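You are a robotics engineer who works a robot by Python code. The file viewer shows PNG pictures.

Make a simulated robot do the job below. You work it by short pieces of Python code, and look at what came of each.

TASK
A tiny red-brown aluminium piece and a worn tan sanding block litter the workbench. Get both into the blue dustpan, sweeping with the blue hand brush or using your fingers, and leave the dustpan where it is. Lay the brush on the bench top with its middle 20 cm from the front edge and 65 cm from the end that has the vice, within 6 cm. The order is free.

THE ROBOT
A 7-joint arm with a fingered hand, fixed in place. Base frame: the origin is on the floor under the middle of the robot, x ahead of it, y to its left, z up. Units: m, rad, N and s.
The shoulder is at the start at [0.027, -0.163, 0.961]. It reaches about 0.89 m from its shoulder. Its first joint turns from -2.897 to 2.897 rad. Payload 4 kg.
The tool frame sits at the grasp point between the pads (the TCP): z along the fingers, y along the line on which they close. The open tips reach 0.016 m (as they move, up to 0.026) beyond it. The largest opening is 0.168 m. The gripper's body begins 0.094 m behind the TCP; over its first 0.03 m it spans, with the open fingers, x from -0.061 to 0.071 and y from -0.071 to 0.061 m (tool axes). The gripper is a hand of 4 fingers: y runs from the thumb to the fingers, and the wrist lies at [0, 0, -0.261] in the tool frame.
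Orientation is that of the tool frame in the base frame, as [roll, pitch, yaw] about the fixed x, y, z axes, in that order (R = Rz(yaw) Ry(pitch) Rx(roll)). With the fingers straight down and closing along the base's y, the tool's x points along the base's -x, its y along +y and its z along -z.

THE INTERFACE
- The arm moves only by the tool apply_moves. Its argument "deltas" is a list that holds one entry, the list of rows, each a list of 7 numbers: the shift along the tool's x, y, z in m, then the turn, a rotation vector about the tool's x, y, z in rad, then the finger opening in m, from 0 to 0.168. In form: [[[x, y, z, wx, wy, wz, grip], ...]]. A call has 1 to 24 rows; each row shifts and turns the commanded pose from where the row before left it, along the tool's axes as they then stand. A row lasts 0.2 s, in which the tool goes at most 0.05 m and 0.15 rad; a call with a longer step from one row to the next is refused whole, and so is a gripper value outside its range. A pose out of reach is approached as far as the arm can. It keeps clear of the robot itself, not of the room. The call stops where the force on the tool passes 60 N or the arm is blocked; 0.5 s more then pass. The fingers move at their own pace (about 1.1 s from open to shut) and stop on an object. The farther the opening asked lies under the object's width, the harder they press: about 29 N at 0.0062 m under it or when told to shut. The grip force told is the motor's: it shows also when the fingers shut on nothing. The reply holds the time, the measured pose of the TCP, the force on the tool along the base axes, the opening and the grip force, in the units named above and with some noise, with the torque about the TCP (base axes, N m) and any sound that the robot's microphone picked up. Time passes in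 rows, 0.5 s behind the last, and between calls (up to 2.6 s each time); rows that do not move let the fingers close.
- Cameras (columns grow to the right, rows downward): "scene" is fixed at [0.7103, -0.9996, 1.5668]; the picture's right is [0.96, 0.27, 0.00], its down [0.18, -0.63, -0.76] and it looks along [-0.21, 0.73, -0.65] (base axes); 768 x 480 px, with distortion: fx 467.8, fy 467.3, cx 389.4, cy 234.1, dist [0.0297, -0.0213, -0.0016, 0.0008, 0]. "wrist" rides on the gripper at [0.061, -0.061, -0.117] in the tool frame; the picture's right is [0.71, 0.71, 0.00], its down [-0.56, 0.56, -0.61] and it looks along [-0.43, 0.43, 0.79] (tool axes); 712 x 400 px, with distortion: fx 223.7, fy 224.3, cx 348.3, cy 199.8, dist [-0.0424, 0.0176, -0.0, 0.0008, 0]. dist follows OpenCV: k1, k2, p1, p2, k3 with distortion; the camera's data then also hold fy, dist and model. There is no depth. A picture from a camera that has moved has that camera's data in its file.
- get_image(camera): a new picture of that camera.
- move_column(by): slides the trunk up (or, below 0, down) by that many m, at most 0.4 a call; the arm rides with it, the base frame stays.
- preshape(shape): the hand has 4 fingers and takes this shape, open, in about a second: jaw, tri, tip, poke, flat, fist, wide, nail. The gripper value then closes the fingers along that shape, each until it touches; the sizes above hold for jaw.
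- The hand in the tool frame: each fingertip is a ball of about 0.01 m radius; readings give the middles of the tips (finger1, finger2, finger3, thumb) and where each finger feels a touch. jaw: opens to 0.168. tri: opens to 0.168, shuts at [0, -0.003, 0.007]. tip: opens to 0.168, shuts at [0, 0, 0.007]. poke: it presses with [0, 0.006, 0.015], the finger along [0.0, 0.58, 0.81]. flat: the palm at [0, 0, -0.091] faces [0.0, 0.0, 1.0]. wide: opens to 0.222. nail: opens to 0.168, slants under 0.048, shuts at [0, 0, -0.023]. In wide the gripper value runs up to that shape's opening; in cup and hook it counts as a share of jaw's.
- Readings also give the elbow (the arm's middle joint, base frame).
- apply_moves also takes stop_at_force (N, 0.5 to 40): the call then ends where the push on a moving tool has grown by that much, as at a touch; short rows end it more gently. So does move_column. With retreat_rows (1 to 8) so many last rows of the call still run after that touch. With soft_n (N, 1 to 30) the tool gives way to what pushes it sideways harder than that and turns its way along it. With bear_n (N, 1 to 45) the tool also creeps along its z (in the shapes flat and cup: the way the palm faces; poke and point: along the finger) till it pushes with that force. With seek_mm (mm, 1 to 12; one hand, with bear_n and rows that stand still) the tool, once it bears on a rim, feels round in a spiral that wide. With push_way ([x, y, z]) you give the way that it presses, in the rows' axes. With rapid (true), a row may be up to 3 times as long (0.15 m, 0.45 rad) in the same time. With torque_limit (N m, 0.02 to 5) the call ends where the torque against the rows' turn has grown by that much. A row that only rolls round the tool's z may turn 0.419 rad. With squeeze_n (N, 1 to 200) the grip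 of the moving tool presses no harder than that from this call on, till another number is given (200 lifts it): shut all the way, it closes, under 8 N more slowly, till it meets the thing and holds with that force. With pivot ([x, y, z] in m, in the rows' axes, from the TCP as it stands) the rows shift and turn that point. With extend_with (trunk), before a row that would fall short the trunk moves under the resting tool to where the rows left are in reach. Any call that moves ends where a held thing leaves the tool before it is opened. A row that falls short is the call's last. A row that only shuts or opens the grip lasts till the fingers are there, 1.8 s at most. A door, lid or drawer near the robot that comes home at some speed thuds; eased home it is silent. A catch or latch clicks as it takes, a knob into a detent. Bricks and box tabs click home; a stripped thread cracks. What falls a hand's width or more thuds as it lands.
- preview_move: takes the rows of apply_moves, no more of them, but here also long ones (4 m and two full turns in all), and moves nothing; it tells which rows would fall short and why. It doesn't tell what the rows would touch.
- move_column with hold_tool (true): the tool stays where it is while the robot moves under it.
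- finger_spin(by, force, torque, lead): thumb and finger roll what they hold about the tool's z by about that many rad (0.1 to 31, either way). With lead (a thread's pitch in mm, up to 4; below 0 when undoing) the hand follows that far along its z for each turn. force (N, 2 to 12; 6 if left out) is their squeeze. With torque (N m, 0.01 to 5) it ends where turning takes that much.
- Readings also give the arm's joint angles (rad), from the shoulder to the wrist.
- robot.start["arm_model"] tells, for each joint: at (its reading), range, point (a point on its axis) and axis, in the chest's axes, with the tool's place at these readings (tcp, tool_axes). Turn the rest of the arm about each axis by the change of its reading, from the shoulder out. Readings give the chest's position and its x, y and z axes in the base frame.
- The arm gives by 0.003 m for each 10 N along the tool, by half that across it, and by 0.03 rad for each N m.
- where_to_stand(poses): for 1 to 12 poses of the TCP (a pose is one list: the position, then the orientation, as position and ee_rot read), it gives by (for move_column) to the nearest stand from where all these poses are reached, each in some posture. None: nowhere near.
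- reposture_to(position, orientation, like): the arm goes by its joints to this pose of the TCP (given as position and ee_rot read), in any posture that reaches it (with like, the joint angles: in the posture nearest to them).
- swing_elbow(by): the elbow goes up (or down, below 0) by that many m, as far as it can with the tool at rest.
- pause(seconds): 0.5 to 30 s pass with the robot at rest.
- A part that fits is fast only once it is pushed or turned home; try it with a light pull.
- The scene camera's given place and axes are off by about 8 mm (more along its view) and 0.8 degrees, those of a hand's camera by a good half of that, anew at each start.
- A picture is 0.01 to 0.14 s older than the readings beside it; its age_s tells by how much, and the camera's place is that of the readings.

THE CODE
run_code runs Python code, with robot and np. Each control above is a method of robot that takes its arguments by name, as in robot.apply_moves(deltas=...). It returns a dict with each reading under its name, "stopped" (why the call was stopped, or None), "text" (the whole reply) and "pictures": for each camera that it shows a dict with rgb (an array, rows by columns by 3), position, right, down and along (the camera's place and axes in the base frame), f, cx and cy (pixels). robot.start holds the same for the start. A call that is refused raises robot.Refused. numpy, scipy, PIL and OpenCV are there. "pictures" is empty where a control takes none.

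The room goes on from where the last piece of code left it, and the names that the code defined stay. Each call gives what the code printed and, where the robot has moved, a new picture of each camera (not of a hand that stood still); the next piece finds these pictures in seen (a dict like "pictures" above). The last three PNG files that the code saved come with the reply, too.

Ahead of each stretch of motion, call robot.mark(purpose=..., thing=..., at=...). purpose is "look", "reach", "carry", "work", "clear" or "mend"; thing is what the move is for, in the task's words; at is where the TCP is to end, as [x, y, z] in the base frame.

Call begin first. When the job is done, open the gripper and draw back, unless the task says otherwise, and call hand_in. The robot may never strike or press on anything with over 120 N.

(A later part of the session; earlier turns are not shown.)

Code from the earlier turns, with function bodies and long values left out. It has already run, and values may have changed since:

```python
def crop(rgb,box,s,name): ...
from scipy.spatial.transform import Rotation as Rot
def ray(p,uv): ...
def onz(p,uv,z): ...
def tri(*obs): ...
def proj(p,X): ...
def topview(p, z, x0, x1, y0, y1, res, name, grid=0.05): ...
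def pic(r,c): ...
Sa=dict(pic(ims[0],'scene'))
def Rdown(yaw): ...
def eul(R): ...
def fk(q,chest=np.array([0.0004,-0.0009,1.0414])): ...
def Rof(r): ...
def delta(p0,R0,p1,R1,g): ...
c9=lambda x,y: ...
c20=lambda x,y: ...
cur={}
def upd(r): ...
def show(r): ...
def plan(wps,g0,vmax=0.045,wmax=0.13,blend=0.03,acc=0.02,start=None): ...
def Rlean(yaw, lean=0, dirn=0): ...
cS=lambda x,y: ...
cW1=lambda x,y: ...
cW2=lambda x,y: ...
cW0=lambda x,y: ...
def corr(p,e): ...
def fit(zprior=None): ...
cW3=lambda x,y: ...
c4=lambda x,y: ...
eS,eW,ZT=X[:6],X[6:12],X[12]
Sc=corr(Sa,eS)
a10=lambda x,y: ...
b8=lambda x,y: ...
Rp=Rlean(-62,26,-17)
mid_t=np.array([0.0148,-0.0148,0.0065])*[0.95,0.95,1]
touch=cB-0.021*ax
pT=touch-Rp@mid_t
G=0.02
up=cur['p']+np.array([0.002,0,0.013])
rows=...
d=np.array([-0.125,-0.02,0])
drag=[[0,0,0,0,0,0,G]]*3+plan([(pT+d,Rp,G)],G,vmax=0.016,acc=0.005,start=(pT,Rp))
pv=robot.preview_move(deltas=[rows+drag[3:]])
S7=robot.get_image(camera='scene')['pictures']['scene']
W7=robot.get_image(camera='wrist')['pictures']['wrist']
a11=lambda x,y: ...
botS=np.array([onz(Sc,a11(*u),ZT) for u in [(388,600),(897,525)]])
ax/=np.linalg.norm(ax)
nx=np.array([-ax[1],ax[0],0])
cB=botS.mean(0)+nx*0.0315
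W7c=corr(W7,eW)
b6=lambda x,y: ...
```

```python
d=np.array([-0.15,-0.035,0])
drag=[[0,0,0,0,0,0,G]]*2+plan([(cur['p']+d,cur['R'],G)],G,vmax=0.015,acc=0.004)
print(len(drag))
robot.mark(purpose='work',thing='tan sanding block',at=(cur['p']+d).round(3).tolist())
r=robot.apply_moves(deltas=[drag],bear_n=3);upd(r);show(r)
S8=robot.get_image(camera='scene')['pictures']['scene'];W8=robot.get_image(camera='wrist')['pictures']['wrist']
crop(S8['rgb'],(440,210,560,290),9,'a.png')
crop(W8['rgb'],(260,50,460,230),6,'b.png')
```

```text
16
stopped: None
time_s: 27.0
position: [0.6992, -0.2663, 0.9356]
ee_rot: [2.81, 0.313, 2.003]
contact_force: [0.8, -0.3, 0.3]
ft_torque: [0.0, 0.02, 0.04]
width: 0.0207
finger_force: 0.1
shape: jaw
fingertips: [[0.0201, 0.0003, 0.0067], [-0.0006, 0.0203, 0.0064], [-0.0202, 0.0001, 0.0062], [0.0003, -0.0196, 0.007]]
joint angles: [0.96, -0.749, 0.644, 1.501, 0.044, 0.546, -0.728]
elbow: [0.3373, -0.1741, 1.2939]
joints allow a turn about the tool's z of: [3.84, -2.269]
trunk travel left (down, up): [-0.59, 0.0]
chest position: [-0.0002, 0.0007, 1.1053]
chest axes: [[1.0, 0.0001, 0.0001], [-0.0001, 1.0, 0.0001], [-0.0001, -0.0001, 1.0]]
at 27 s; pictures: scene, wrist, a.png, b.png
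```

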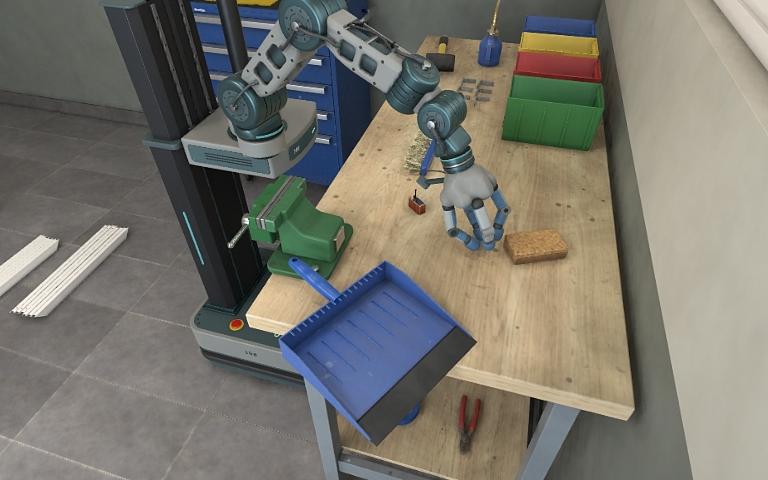

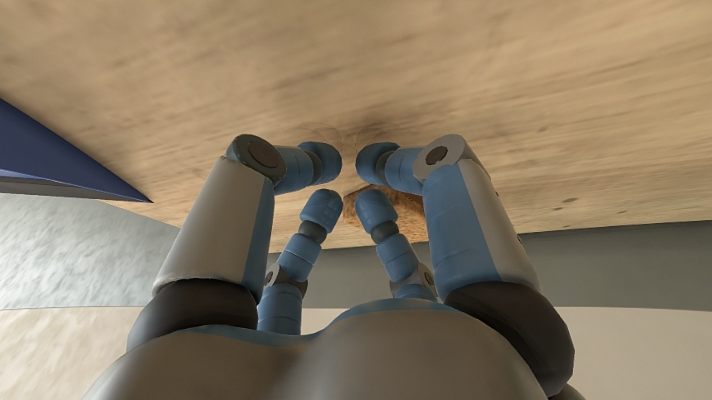

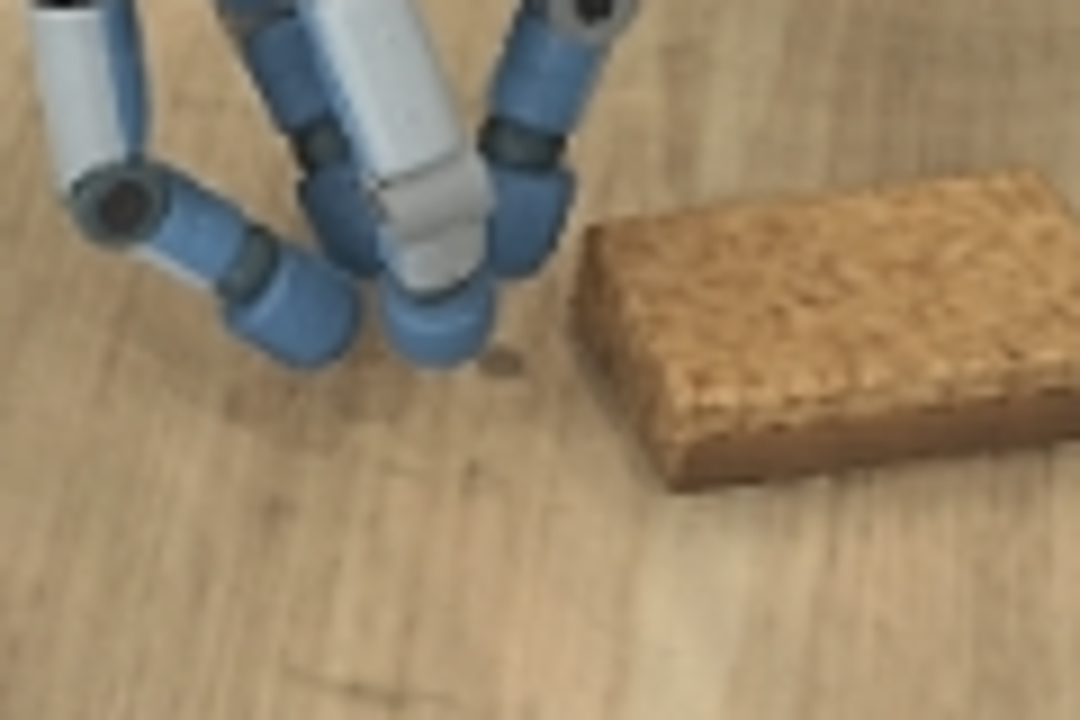

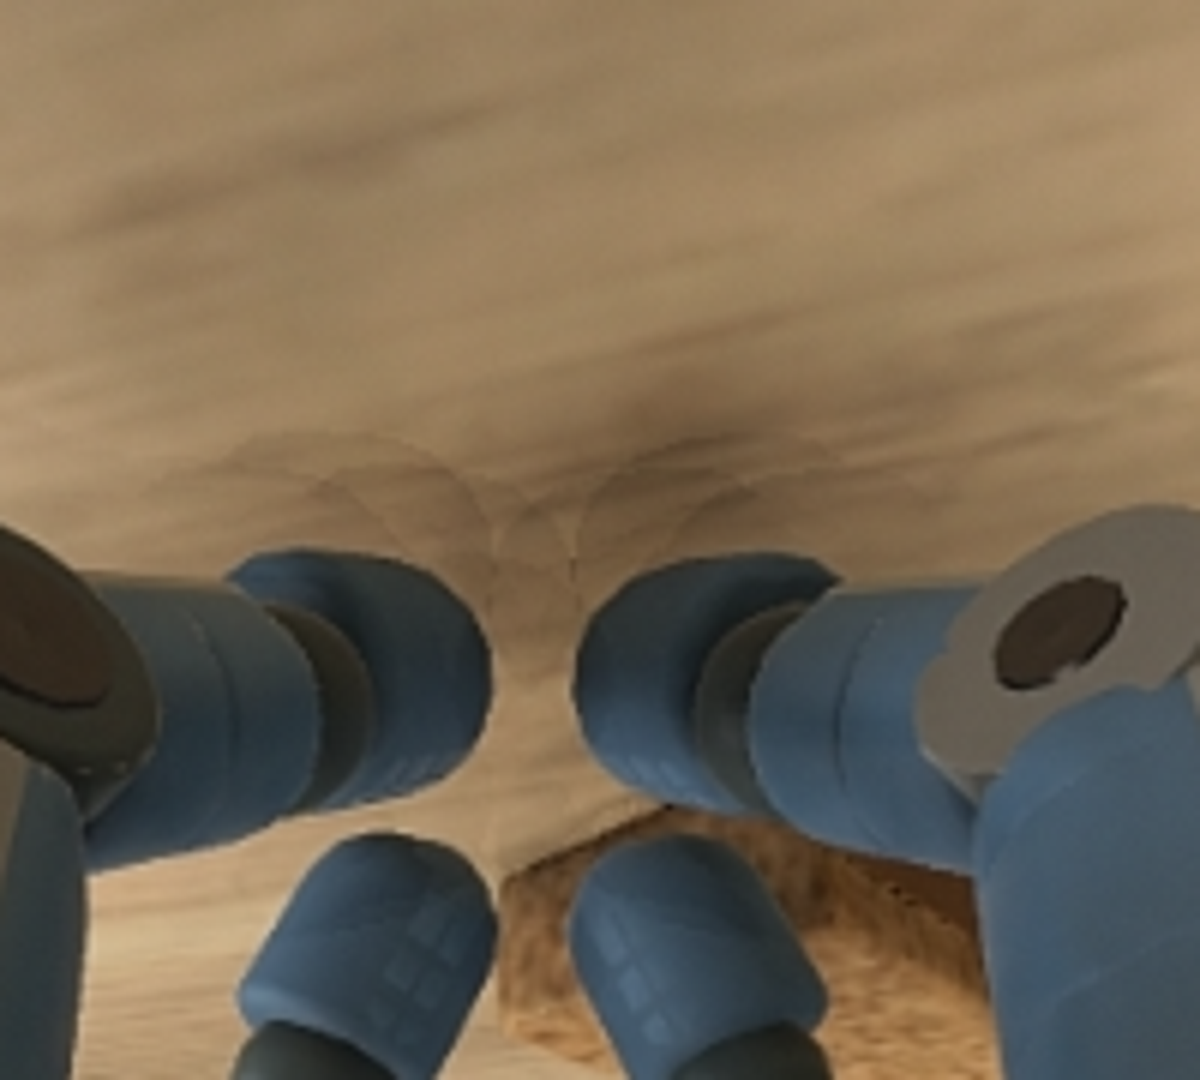

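```python
crop(S8['rgb'],(485,210,585,280),10,'a.png')
print(proj(Sc,[[0.8,-0.237,0.9]]))
```

```text
[[531.61888    248.53803308]]
at 27 s; pictures: a.png
```

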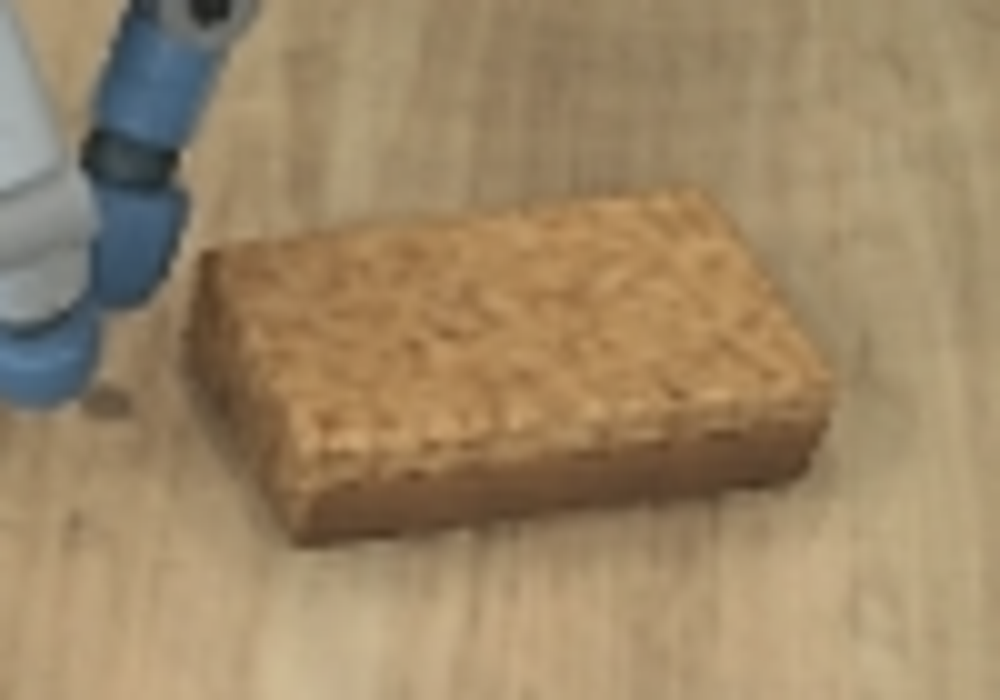

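```python
a12=lambda x,y:(485+x/10-.5,210+y/10-.5)
botS=np.array([onz(Sc,a12(*u),ZT) for u in [(295,548),(812,480)]]);ax=(botS[1]-botS[0]);ax/=np.linalg.norm(ax);nx=np.array([-ax[1],ax[0],0])
cB=botS.mean(0)+nx*0.0305;print(cB.round(4),np.degrees(np.arctan2(ax[1],ax[0])))
Rp=Rlean(-62,24,-17)
mid_t=np.array([0.010,-0.010,0.0065])
touch=cB+0.014*ax-0.002*nx;touch[2]=0.9435
pT=touch-Rp@mid_t;print(pT)
rows=plan([(cur['p']+np.array([0.0,0.005,0.036]),cur['R'],G),(pT+np.array([-0.01,0,0.022]),Rp,G),(pT,Rp,G)],G,vmax=0.022,acc=0.006,blend=0.02)
d=0.09*np.array([np.cos(np.radians(197)),np.sin(np.radians(197)),0])
drag=plan([(pT+d,Rp,G)],G,vmax=0.009,acc=0.003,start=(pT,Rp))
pv=robot.preview_move(deltas=[rows]);print(len(rows),len(drag),pv['text'])
if 'every row is in reach' in pv['text']:
    robot.mark(purpose='mend',thing='tan sanding block',at=pT.round(3).tolist())
    r=robot.apply_moves(deltas=[rows]);upd(r);show(r)
    tp=cur['p']+np.array(r['fingertips'])@cur['R'].T;print(tp.round(4),((tp-cB)@np.stack([ax,nx],1)).round(4))
```

```text
[ 0.8047 -0.2412  0.8994] 25.90570684586224
[ 0.82797191 -0.23992406  0.95519017]
11 13 every row is in reach
fingertips at the last pose, as now bent (base frame): [[0.824, -0.223, 0.942], [0.848, -0.231, 0.955], [0.84, -0.258, 0.955], [0.815, -0.25, 0.942]]
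stopped: None
time_s: 29.7
position: [0.8293, -0.2398, 0.9554]
ee_rot: [2.832, 0.292, 2.011]
contact_force: [0.3, 0.8, -0.8]
ft_torque: [0.0, -0.01, 0.01]
width: 0.0206
finger_force: 0.1
shape: jaw
fingertips: [[0.0187, 0.0, 0.0074], [-0.0006, 0.0203, 0.0064], [-0.0202, 0.0001, 0.0062], [0.0003, -0.0196, 0.007]]
joint angles: [0.51, -0.276, 1.08, 0.634, 0.045, 1.004, -0.763]
elbow: [0.4461, -0.1374, 1.1966]
joints allow a turn about the tool's z of: [3.665, -2.094]
trunk travel left (down, up): [-0.59, 0.0]
chest position: [-0.0001, 0.0008, 1.1054]
chest axes: [[1.0, 0.0, 0.0], [0.0, 1.0, 0.0], [0.0, 0.0, 1.0]]
[[ 0.8246 -0.2245  0.9433]
 [ 0.8488 -0.2312  0.9557]
 [ 0.8401 -0.258   0.9556]
 [ 0.8158 -0.2499  0.9432]] [[ 0.0252  0.0064]
 [ 0.0441 -0.0103]
 [ 0.0245 -0.0305]
 [ 0.0062 -0.0126]]
at 30 s; pictures: scene, wrist
```

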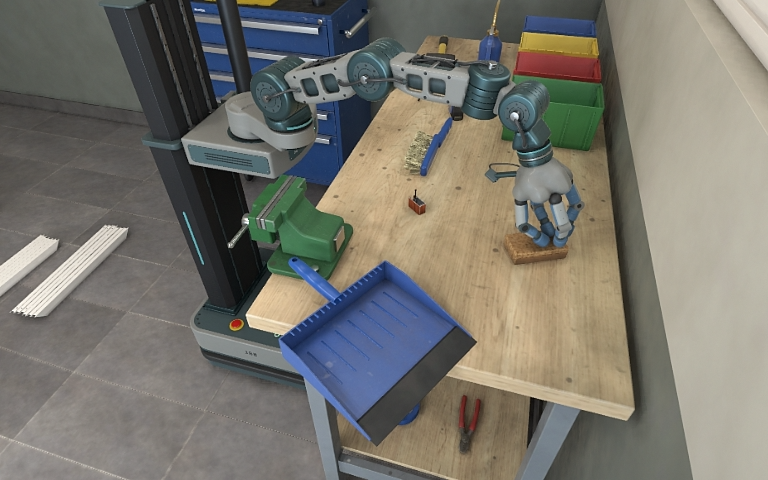

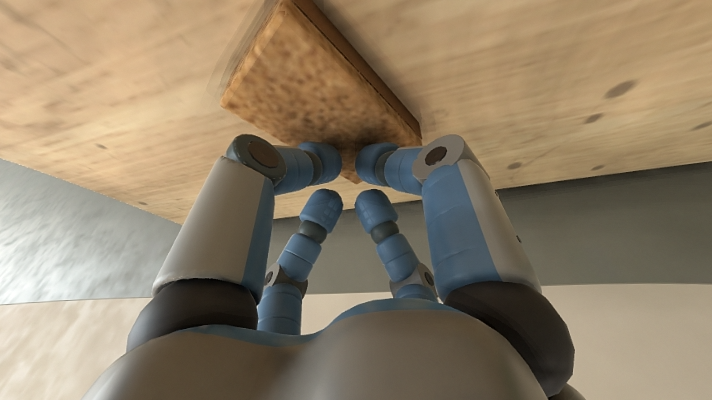

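```python
robot.mark(purpose='work',thing='tan sanding block',at=(cur['p']+d).round(3).tolist())
r=robot.apply_moves(deltas=[[[0,0,0.001,0,0,0,G]]*2+drag],bear_n=4);upd(r);show(r)
S9=robot.get_image(camera='scene')['pictures']['scene'];W9=robot.get_image(camera='wrist')['pictures']['wrist']
crop(S9['rgb'],(450,215,550,285),10,'a.png')
crop(W9['rgb'],(180,0,480,220),4,'b.png')
```

```text
stopped: None
time_s: 33.2
position: [0.7493, -0.267, 0.9536]
ee_rot: [2.824, 0.299, 2.011]
contact_force: [1.9, 1.0, 12.7]
ft_torque: [0.04, 0.12, -0.05]
width: 0.0216
finger_force: 9.5
shape: jaw
fingertips: [[0.0199, 0.0006, 0.0071], [-0.0006, 0.0203, 0.0064], [-0.0201, -0.0004, 0.0058], [0.0, -0.0198, 0.0052]]
touch: [[0.0199, -0.0062, 0.0176], -, -, [0.0062, -0.0205, 0.0177]]
joint angles: [0.787, -0.543, 0.756, 1.232, 0.026, 0.723, -0.75]
elbow: [0.377, -0.1645, 1.2754]
joints allow a turn about the tool's z of: [3.84, -2.269]
trunk travel left (down, up): [-0.59, 0.0]
chest position: [-0.0009, 0.0012, 1.1054]
chest axes: [[1.0, -0.0001, 0.0008], [0.0001, 1.0, -0.0004], [-0.0008, 0.0004, 1.0]]
at 33 s; pictures: scene, wrist, a.png, b.png
```

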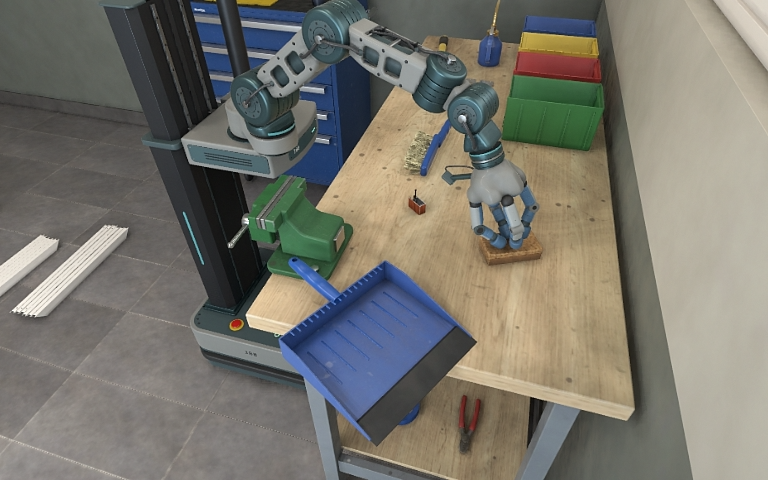

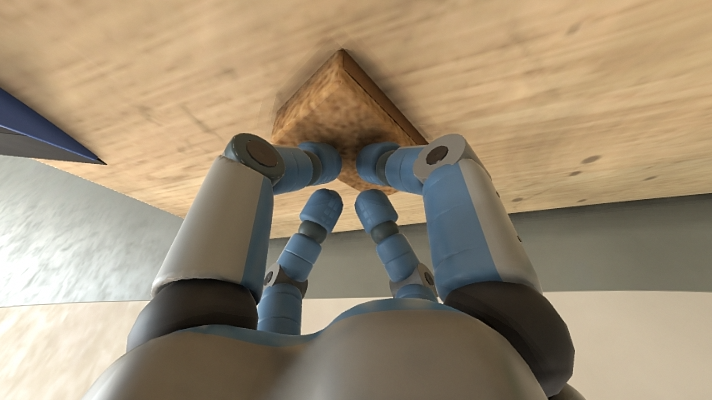

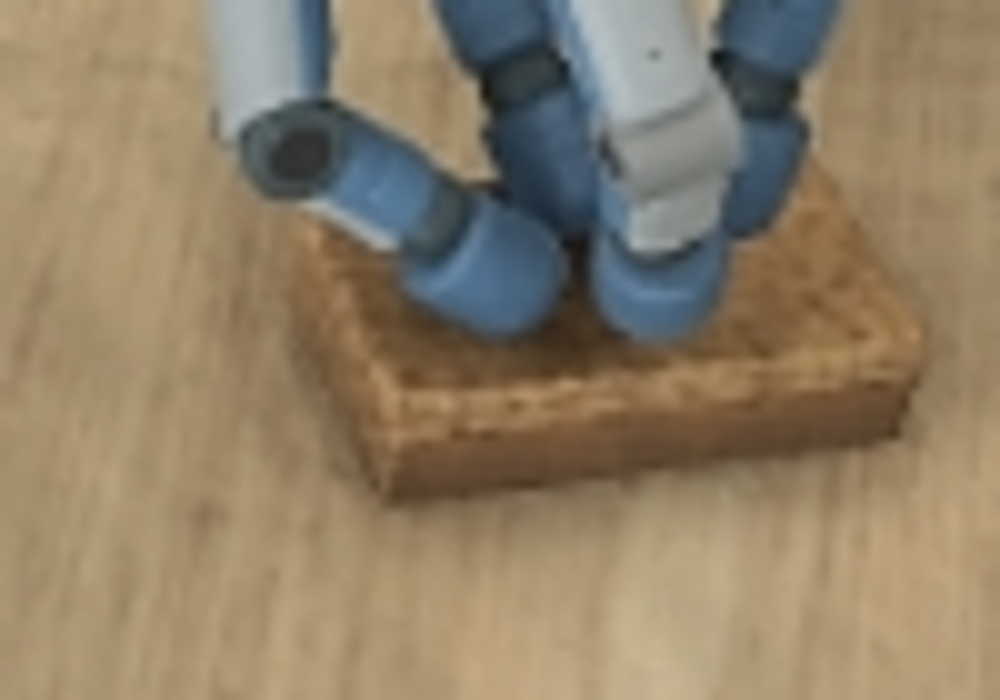

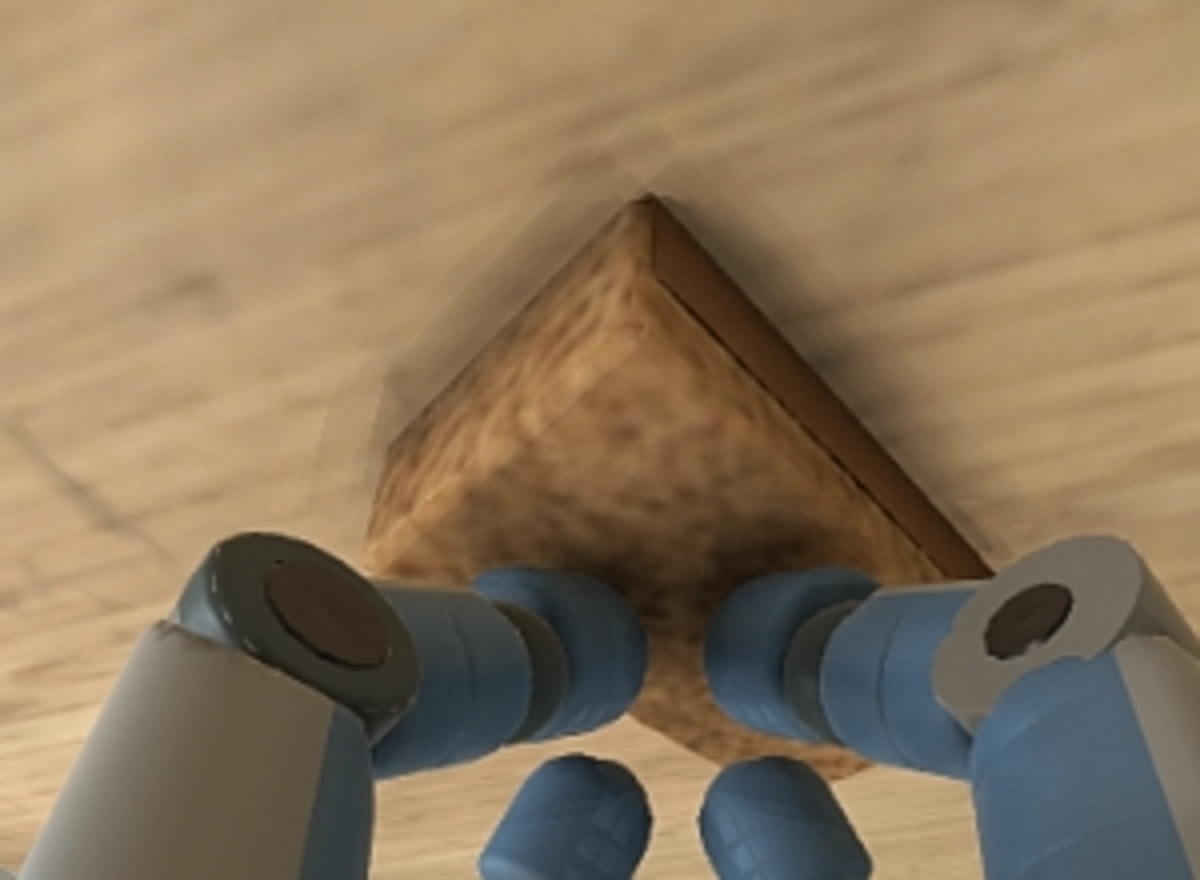

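```python
a13=lambda x,y:(450+x/10-.5,215+y/10-.5);b4=lambda x,y:(180+x/4-.5,y/4-.5)
botS=np.array([onz(Sc,a13(*u),ZT) for u in [(385,505),(903,438)]]);ax=(botS[1]-botS[0]);ax/=np.linalg.norm(ax);nx=np.array([-ax[1],ax[0],0])
cB=botS.mean(0)+nx*0.031;hB=np.degrees(np.arctan2(ax[1],ax[0]));print(cB.round(4),hB,np.hypot(cB[0]-0.06,cB[1]))
W9c=corr(W9,eW);print([((onz(W9c,b4(*u),ZT)-cB)@np.stack([ax,nx],1)).round(4) for u in [(648,193),(388,450),(992,575)]])
up=cur['p']+np.array([-0.004,0.001,0.032])
hov=np.array([cB[0]-0.008,cB[1]+0.003,0.982]);Rh=Rlean(hB-90,11,-24)
rows=plan([(up,cur['R'],G)],G,vmax=0.016,acc=0.011)+plan([(hov,Rh,0.15)],0.15,vmax=0.018,wmax=0.05,acc=0.01,start=(up,cur['R']))
Rg=Rlean(hB-90,7.8,-24);pg=np.array([cB[0],cB[1],0.9275])
down=plan([(pg+[-0.003,0.001,0.025],Rlean(hB-90,9,-24),0.145),(pg,Rg,0.14)],0.15,vmax=0.015,acc=0.006,blend=0.01,start=(hov,Rh))
pv=robot.preview_move(deltas=[rows+down]);print(len(rows),len(down),pv['text'])
if 'every row is in reach' in pv['text']:
    robot.mark(purpose='reach',thing='tan sanding block',at=pg.round(3).tolist())
    r=robot.apply_moves(deltas=[rows]);upd(r);show(r)
    S10=robot.get_image(camera='scene')['pictures']['scene'];W10=robot.get_image(camera='wrist')['pictures']['wrist']
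    crop(W10['rgb'],(250,50,470,230),5,'b.png')
```

```text
[ 0.755  -0.2569  0.8994] 25.79355827144596 0.7409454834452295
[array([-0.0544,  0.0297]), array([-0.0549, -0.0328]), array([0.0471, 0.0295])]
9 6 every row is in reach
fingertips at the last pose, as now bent (base frame): [[0.744, -0.24, 0.911], [0.77, -0.249, 0.915], [0.761, -0.275, 0.916], [0.735, -0.266, 0.912]]
stopped: stopped in row 2: the held thing left the tool; the commanded pose is now the measured one
time_s: 34.0
position: [0.7491, -0.2665, 0.954]
ee_rot: [2.828, 0.297, 2.007]
contact_force: [-0.2, 0.3, 0.0]
ft_torque: [-0.01, 0.01, -0.03]
width: 0.0209
finger_force: 0.0
shape: jaw
fingertips: [[0.019, 0.0007, 0.0066], [0.0004, 0.019, 0.0066], [-0.0201, -0.0004, 0.0058], [0.0002, -0.0191, 0.0058]]
joint angles: [0.784, -0.541, 0.75, 1.234, 0.026, 0.728, -0.75]
elbow: [0.377, -0.1645, 1.2754]
joints allow a turn about the tool's z of: [3.84, -2.269]
trunk travel left (down, up): [-0.59, 0.0]
chest position: [-0.0002, 0.0008, 1.1053]
chest axes: [[1.0, -0.0001, 0.0001], [0.0001, 1.0, 0.0], [-0.0001, 0.0, 1.0]]
stopped in row 2: the held thing left the tool; the commanded pose is now the measured one
at 34 s; pictures: scene, wrist, b.png
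```

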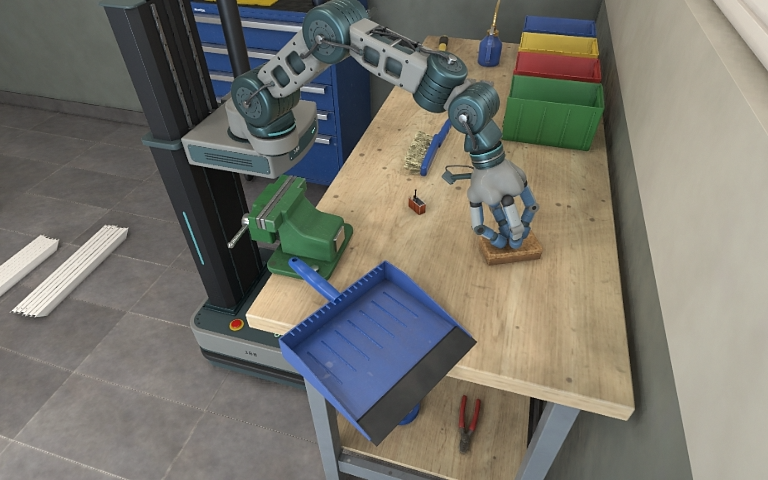

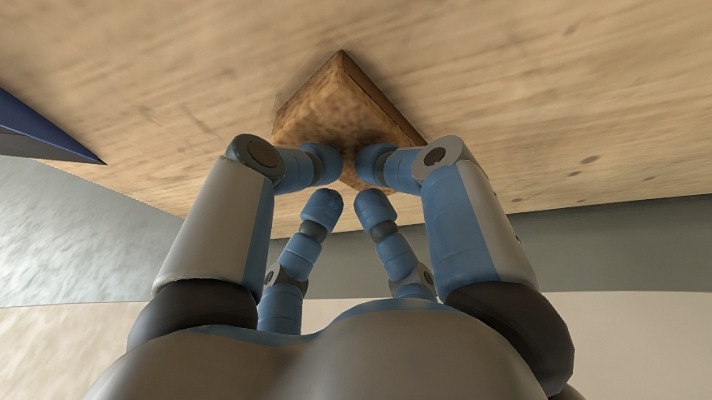

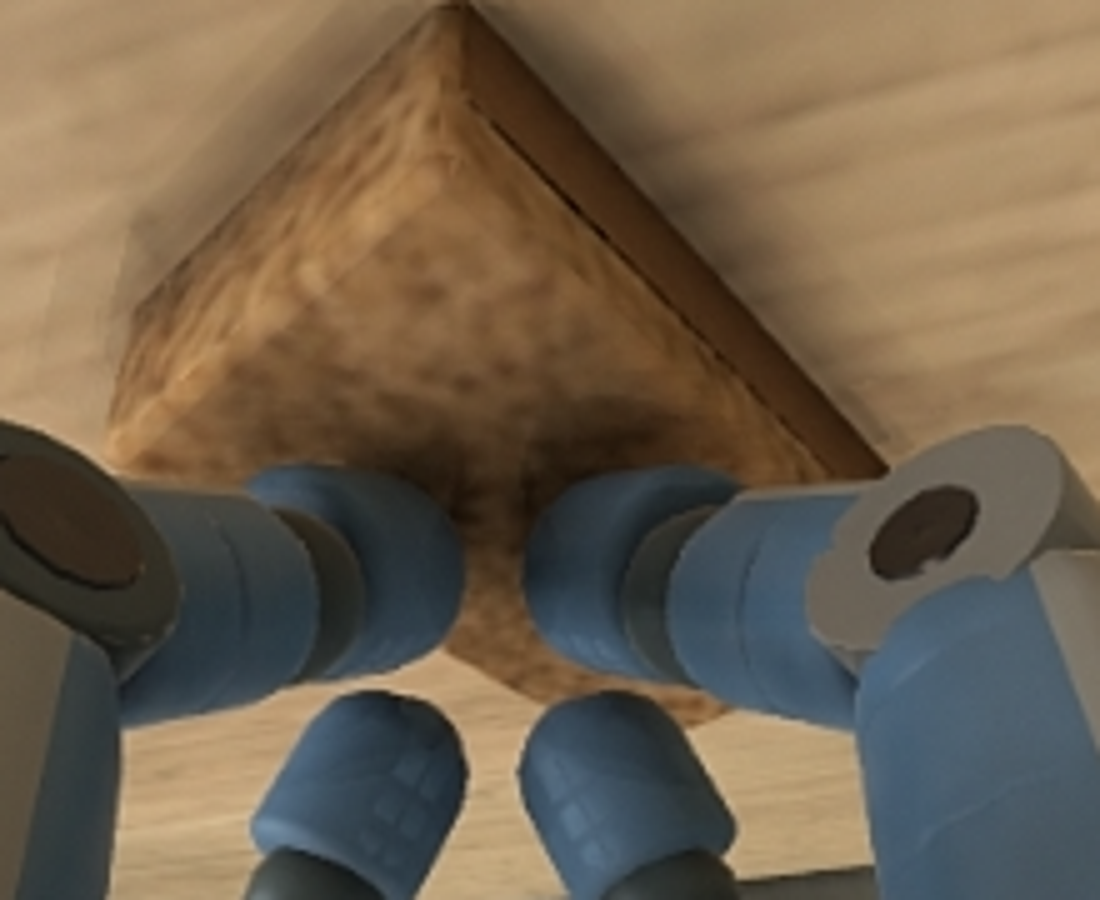

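```python
up=cur['p']+np.array([-0.003,0.001,0.026])
rows=plan([(up,cur['R'],0.025)],G,vmax=0.016,acc=0.013)+plan([(hov,Rh,0.15)],0.15,vmax=0.018,wmax=0.05,acc=0.01,start=(up,cur['R']))
print(len(rows))
r=robot.apply_moves(deltas=[rows]);upd(r);show(r)
S10=robot.get_image(camera='scene')['pictures']['scene'];W10=robot.get_image(camera='wrist')['pictures']['wrist']
crop(W10['rgb'],(250,50,470,230),5,'b.png')
```

```text
9
stopped: None
time_s: 36.2
position: [0.7453, -0.2539, 0.9817]
ee_rot: [3.011, 0.147, 2.015]
contact_force: [0.4, -0.2, -1.1]
ft_torque: [0.04, -0.02, -0.01]
width: 0.1488
finger_force: 0.1
shape: jaw
fingertips: [[0.0837, 0.0002, 0.007], [0.0007, 0.0851, 0.0067], [-0.0846, 0.0005, 0.007], [-0.0006, -0.0843, 0.0067]]
joint angles: [0.562, -0.288, 0.927, 0.759, 0.079, 1.26, -0.805]
elbow: [0.4215, -0.1521, 1.236]
joints allow a turn about the tool's z of: [3.84, -2.094]
trunk travel left (down, up): [-0.59, 0.0]
chest position: [-0.0001, 0.0007, 1.1054]
chest axes: [[1.0, 0.0, 0.0], [0.0, 1.0, 0.0001], [0.0, -0.0001, 1.0]]
at 36 s; pictures: scene, wrist, b.png
```

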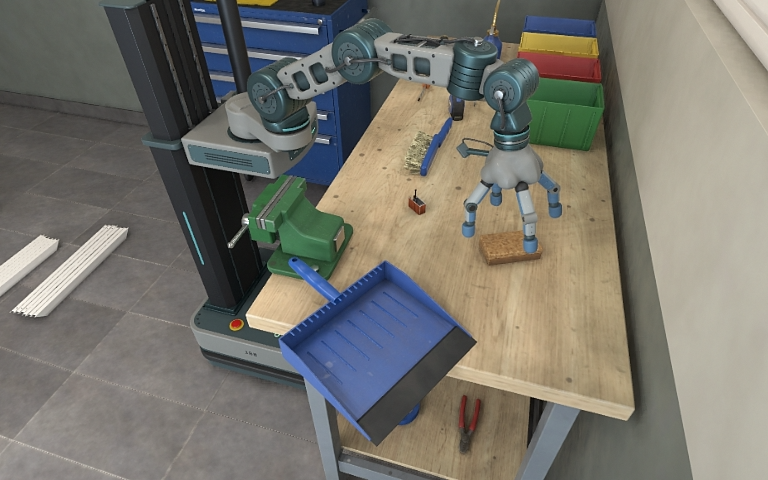

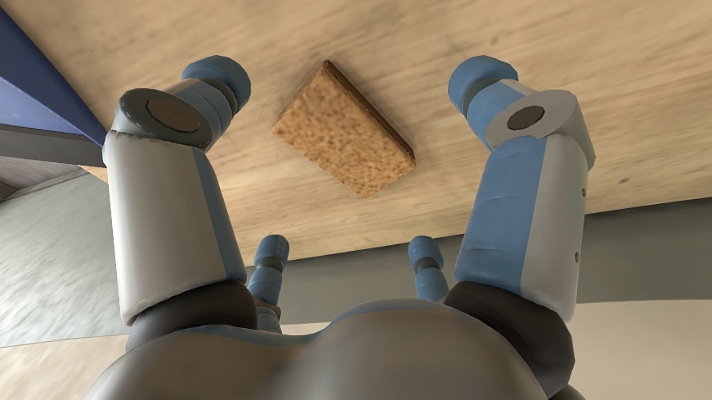

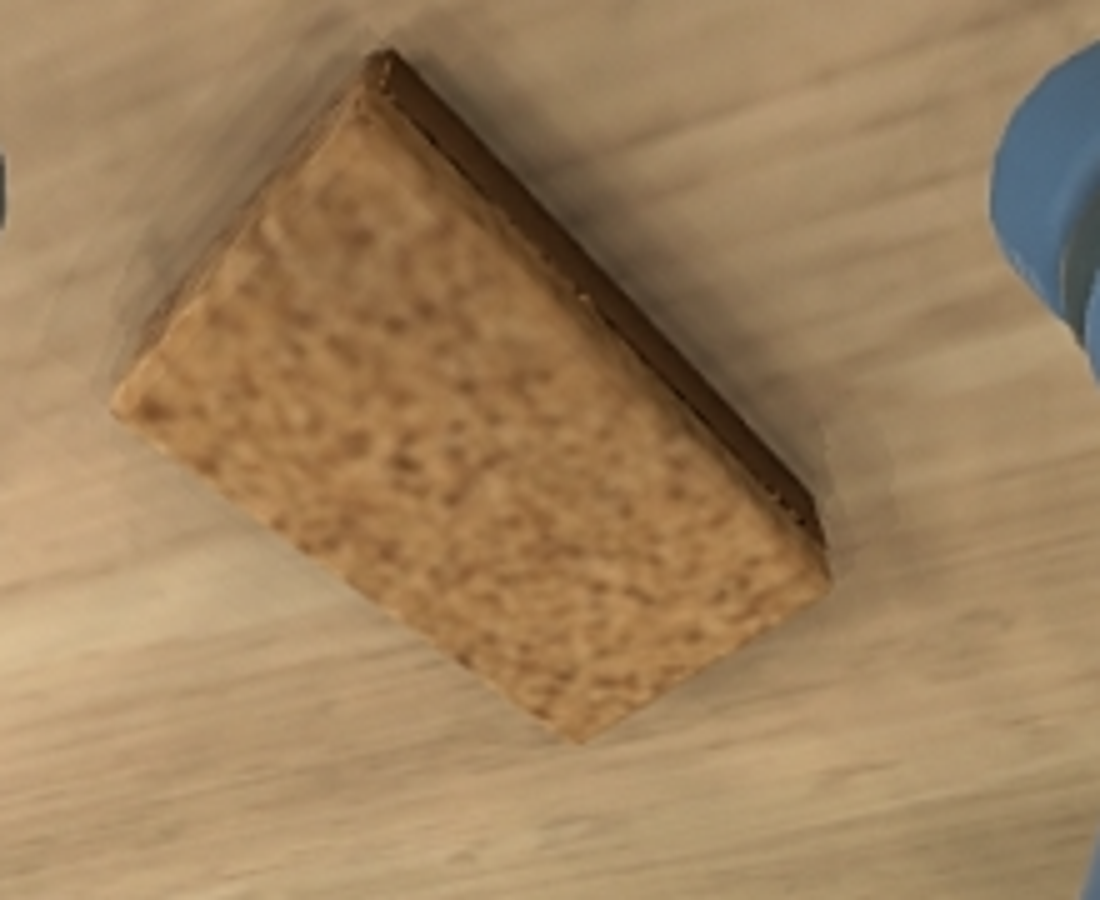

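```python
W10c=corr(W10,eW);b5=lambda x,y:(250+x/5-.5,50+y/5-.5)
T=np.array([onz(W10c,b5(*u),0.927) for u in [(108,412),(580,745),(833,585)]]);print(T.round(4),((T[0]+T[2])/2).round(4),np.degrees(np.arctan2(*(T[1]-T[0])[1::-1])))
print([((onz(W10c,b5(*u),ZT)-cB)@np.stack([ax,nx],1)).round(4) for u in [(385,45),(815,495)]])
Rg=Rlean(hB-90,7.2,-21)
pg=np.array([0.7535,-0.2575,0.936])
rows=plan([(pg+[-0.002,0.001,0.018],Rlean(hB-90,8.5,-22),0.138),(pg,Rg,0.132)],0.15,vmax=0.014,acc=0.006,blend=0.01)
fin=plan([(pg+[0,0,-0.013],Rg,0.132)],0.132,vmax=0.003,acc=0.003,start=(pg,Rg))
pv=robot.preview_move(deltas=[rows+fin]);print(len(rows),len(fin),pv['text'])
if 'every row is in reach' in pv['text'] and np.linalg.norm((T[0]+T[2])[:2]/2-pg[:2])<0.005:
    r=robot.apply_moves(deltas=[rows]);upd(r);show(r)
    if r['stopped'] is None and 'touch' not in r:
        r=robot.apply_moves(deltas=[fin],stop_at_force=2.0);upd(r);show(r)
    print((cur['p']+np.array(r['fingertips'])@cur['R'].T).round(4))
```

```text
[[ 0.7189 -0.3074  0.927 ]
 [ 0.816  -0.2593  0.927 ]
 [ 0.789  -0.2059  0.927 ]] [ 0.754  -0.2567  0.927 ] 26.31233186972981
[array([-0.0537,  0.0307]), array([0.0551, 0.0318])]
5 5 every row is in reach
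fingertips at the last pose, as now bent (base frame): [[0.72, -0.182, 0.908], [0.832, -0.221, 0.923], [0.792, -0.333, 0.923], [0.681, -0.294, 0.909]]
stopped: None
time_s: 37.7
position: [0.7541, -0.2579, 0.935]
ee_rot: [3.056, 0.089, 2.013]
contact_force: [-1.1, -0.3, 0.0]
ft_torque: [0.01, -0.04, 0.04]
width: 0.1318
finger_force: 0.0
shape: jaw
fingertips: [[0.0757, -0.0002, 0.0076], [-0.0001, 0.075, 0.0058], [-0.0748, 0.0007, 0.0066], [0.0008, -0.0753, 0.0079]]
joint angles: [0.443, -0.12, 1.171, 0.459, 0.03, 1.388, -0.801]
elbow: [0.4529, -0.1532, 1.1771]
joints allow a turn about the tool's z of: [4.014, -2.269]
trunk travel left (down, up): [-0.59, 0.0]
chest position: [0.0009, -0.0007, 1.1061]
chest axes: [[1.0, 0.0, -0.0002], [0.0, 1.0, 0.0], [0.0002, 0.0, 1.0]]
stopped: stopped in row 5: the force on the tool changed by as much as was asked; the commanded pose now lies on the row's line, as far along as the tool got
time_s: 39.6
position: [0.7548, -0.2571, 0.9227]
ee_rot: [3.056, 0.089, 2.013]
contact_force: [-0.1, -0.3, 0.7]
ft_torque: [0.04, 0.06, 0.01]
width: 0.1322
finger_force: 0.0
shape: jaw
fingertips: [[0.0757, -0.0002, 0.0076], [0.0001, 0.0758, 0.0074], [-0.0747, 0.0004, 0.0056], [0.0001, -0.0762, 0.007]]
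touch: [[0.0823, -0.0062, 0.0156], -, -, -]
joint angles: [0.459, -0.14, 1.169, 0.504, 0.023, 1.346, -0.789]
elbow: [0.4529, -0.154, 1.1767]
joints allow a turn about the tool's z of: [3.84, -2.094]
trunk travel left (down, up): [-0.59, 0.0]
chest position: [0.0007, -0.0007, 1.106]
chest axes: [[1.0, 0.0, 0.0], [0.0, 1.0, 0.0], [0.0, 0.0, 1.0]]
stopped in row 5: the force on the tool changed by as much as was asked; the commanded pose now lies on the row's line, as far along as the tool got
[[ 0.7232 -0.1894  0.9084]
 [ 0.8236 -0.2245  0.9218]
 [ 0.7876 -0.3244  0.9238]
 [ 0.6872 -0.2903  0.9093]]
at 40 s; pictures: scene, wrist
```

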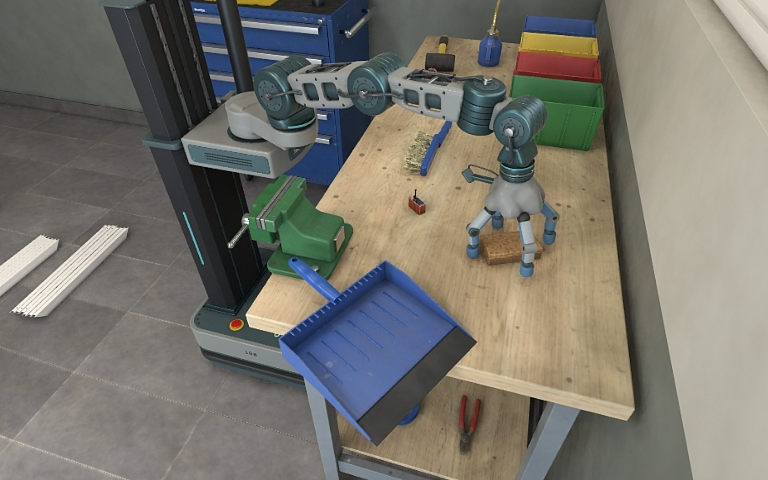

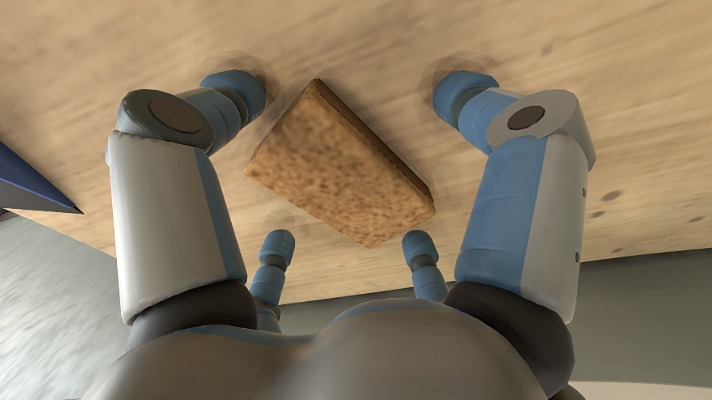

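```python
dz=cur['R'].T@np.array([0,0,0.002])
r=robot.apply_moves(deltas=[[list(map(float,dz))+[0,0,0,0.125],[0,0,0,0,0,0,0.0]]],squeeze_n=14);upd(r);show(r)
print((cur['p']+np.array(r['fingertips'])@cur['R'].T).round(4))
```

```text
stopped: None
time_s: 40.7
position: [0.7542, -0.2573, 0.9258]
ee_rot: [3.057, 0.091, 2.016]
contact_force: [-0.7, 0.3, 0.2]
ft_torque: [-0.01, 0.04, 0.03]
width: 0.103
finger_force: 0.2
shape: jaw
fingertips: [[0.0506, 0.0007, 0.0066], [0.0001, 0.0642, 0.0065], [-0.0487, 0.0007, 0.0056], [0.0005, -0.0675, 0.0076]]
joint angles: [0.457, -0.138, 1.166, 0.501, 0.026, 1.351, -0.794]
elbow: [0.4514, -0.1517, 1.1766]
joints allow a turn about the tool's z of: [3.84, -2.094]
trunk travel left (down, up): [-0.59, 0.0]
chest position: [0.0008, -0.0007, 1.1061]
chest axes: [[1.0, 0.0, -0.0001], [0.0, 1.0, 0.0], [0.0001, 0.0, 1.0]]
[[ 0.7339 -0.2118  0.9147]
 [ 0.8124 -0.2295  0.9247]
 [ 0.7764 -0.301   0.9247]
 [ 0.6944 -0.2866  0.9125]]
at 41 s; pictures: scene, wrist
```

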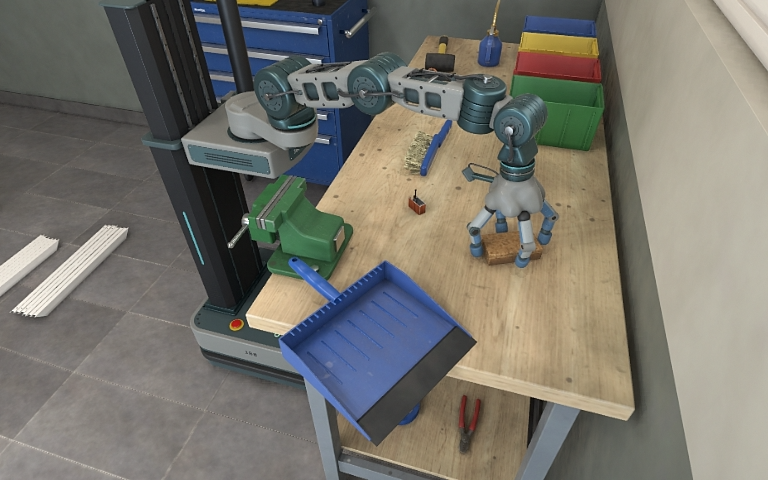

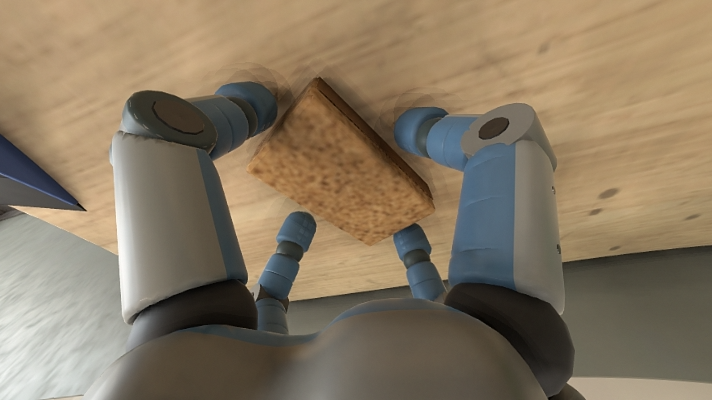

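```python
r=robot.apply_moves(deltas=[[[0,0,0,0,0,0,0.0]]*3],squeeze_n=14);upd(r);show(r)
print((cur['p']+np.array(r['fingertips'])@cur['R'].T).round(4))
```

```text
stopped: None
time_s: 42.6
position: [0.7542, -0.2573, 0.9257]
ee_rot: [3.057, 0.091, 2.016]
contact_force: [0.2, -1.0, -0.2]
mean force: [-0.17, 0.06, -0.12]
ft_torque: [0.03, 0.01, 0.03]
width: 0.0893
finger_force: 14.1
shape: jaw
fingertips: [[0.0377, 0.0002, 0.0073], [0.0004, 0.0604, 0.0069], [-0.0367, -0.0003, 0.0059], [-0.0007, -0.0633, 0.0068]]
touch: [[0.0321, -0.0001, 0.0067], [-0.0008, 0.0539, 0.0061], [-0.0306, 0.0, 0.0062], [-0.0004, -0.0574, 0.0068]]
joint angles: [0.457, -0.138, 1.166, 0.501, 0.028, 1.351, -0.794]
elbow: [0.4514, -0.1517, 1.1766]
joints allow a turn about the tool's z of: [3.84, -2.094]
trunk travel left (down, up): [-0.59, 0.0]
chest position: [0.0008, -0.0007, 1.106]
chest axes: [[1.0, 0.0, -0.0001], [0.0, 1.0, 0.0], [0.0001, 0.0, 1.0]]
[[ 0.7391 -0.2237  0.915 ]
 [ 0.8089 -0.2309  0.9239]
 [ 0.7704 -0.2907  0.9232]
 [ 0.6986 -0.2858  0.9137]]
at 43 s; pictures: scene, wrist
```

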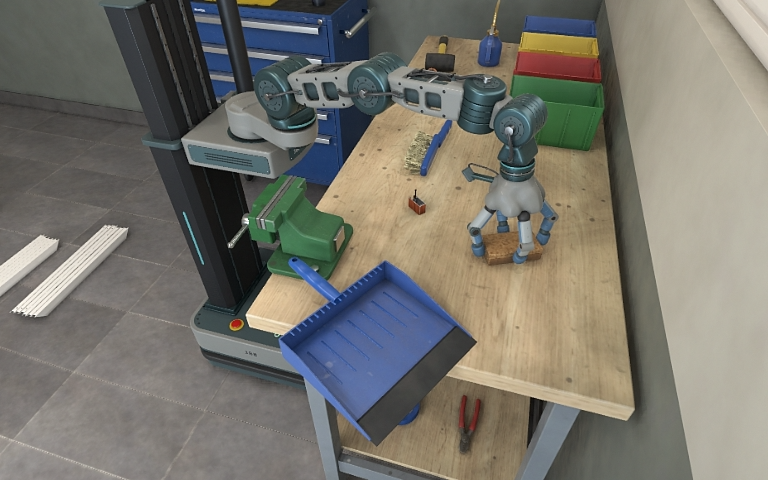

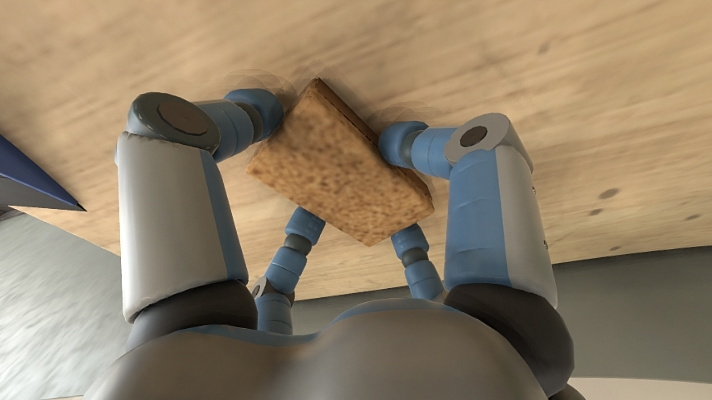

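```python
X,KP=fit((0.8995,0.0007));eS,eW,ZT=X[:6],X[6:12],X[12]
Sc=corr(Sa,eS);print(KP['fc'],KP['bc'])
pts={n:onz(Sc,c4(*u),ZT+z) for n,u,z in [('lipR',(1027,727),.001),('lipL',(628,1142),.001),('rubR',(945,665),.003),('rubL',(550,1047),.003),('BR',(663,477),.003),('BRt',(662,403),.05),('BLt',(238,718),.05),('knee',(752,462),.05),('hend',(293,398),.065)]}
for k,v in pts.items():print(k,v.round(4))
O=pts['BR'].copy();U=pts['rubR']-O;U[2]=0;U/=np.linalg.norm(U);V=np.array([U[1],-U[0],0]);print(np.degrees(np.arctan2(U[1],U[0])),np.degrees(np.arctan2(*(pts['lipL']-pts['lipR'])[1::-1])))
uv=lambda u,v:O+u*U+v*V
p_grasp,R_grasp=cur['p'].copy(),cur['R'].copy()
for (u,v,turn) in [(0.095,0.083,-9),(0.10,0.082,-9),(0.095,0.085,-14)]:
    c=uv(u,v);Rpl=Rot.from_euler('z',turn,degrees=True).as_matrix()@R_grasp
    ppl=np.array([c[0],c[1],0.929])
    Rmid=Rot.from_rotvec(np.radians(2)*np.array([-0.7,-0.7,0])).as_matrix()@Rpl
    w=plan([(cur['p']+[-0.012,0,0.045],R_grasp,0),([0.655,-0.39,1.005],Rmid,0),(ppl+[0,0.003,0.06],Rmid,0),(ppl,Rpl,0)],0,vmax=0.035,acc=0.01,blend=0.03)
    print(c.round(4),np.hypot(c[0]-.06,c[1]).round(4),len(w),robot.preview_move(deltas=[w])['text'])
```

```text
rms 0.45 scene [ 0.0011 -0.0016  0.0085 -0.016   0.0024  0.0026] wrist [-0.0003  0.0026  0.0047  0.0007  0.0026 -0.0001] z 0.8995 +- 0.0007
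[ 0.31691391 -0.54650997] [ 0.9652291  -0.54795794]
lipR [ 0.7221 -0.497   0.9005]
lipL [ 0.6107 -0.7105  0.9005]
rubR [ 0.6834 -0.4759  0.9025]
rubL [ 0.5735 -0.686   0.9025]
BR [ 0.5345 -0.4022  0.9025]
BRt [ 0.5335 -0.3993  0.9495]
BLt [ 0.4218 -0.6136  0.9495]
knee [ 0.5829 -0.4245  0.9495]
hend [ 0.3756 -0.4562  0.9645]
-26.33371204306507 -117.56330750085776
[ 0.5828 -0.5187  0.9025] 0.7365 15 every row is in reach
fingertips at the last pose, as now bent (base frame): [[0.574, -0.483, 0.919], [0.642, -0.502, 0.927], [0.595, -0.555, 0.926], [0.524, -0.537, 0.918]]
[ 0.5877 -0.5201  0.9025] 0.7409 15 every row is in reach
fingertips at the last pose, as now bent (base frame): [[0.578, -0.484, 0.919], [0.646, -0.503, 0.927], [0.6, -0.556, 0.927], [0.529, -0.539, 0.918]]
[ 0.5819 -0.5205  0.9025] 0.7371 15 every row is in reach
fingertips at the last pose, as now bent (base frame): [[0.576, -0.484, 0.919], [0.642, -0.509, 0.927], [0.591, -0.557, 0.927], [0.522, -0.534, 0.918]]
at 43 s; pictures: scene, wrist
```

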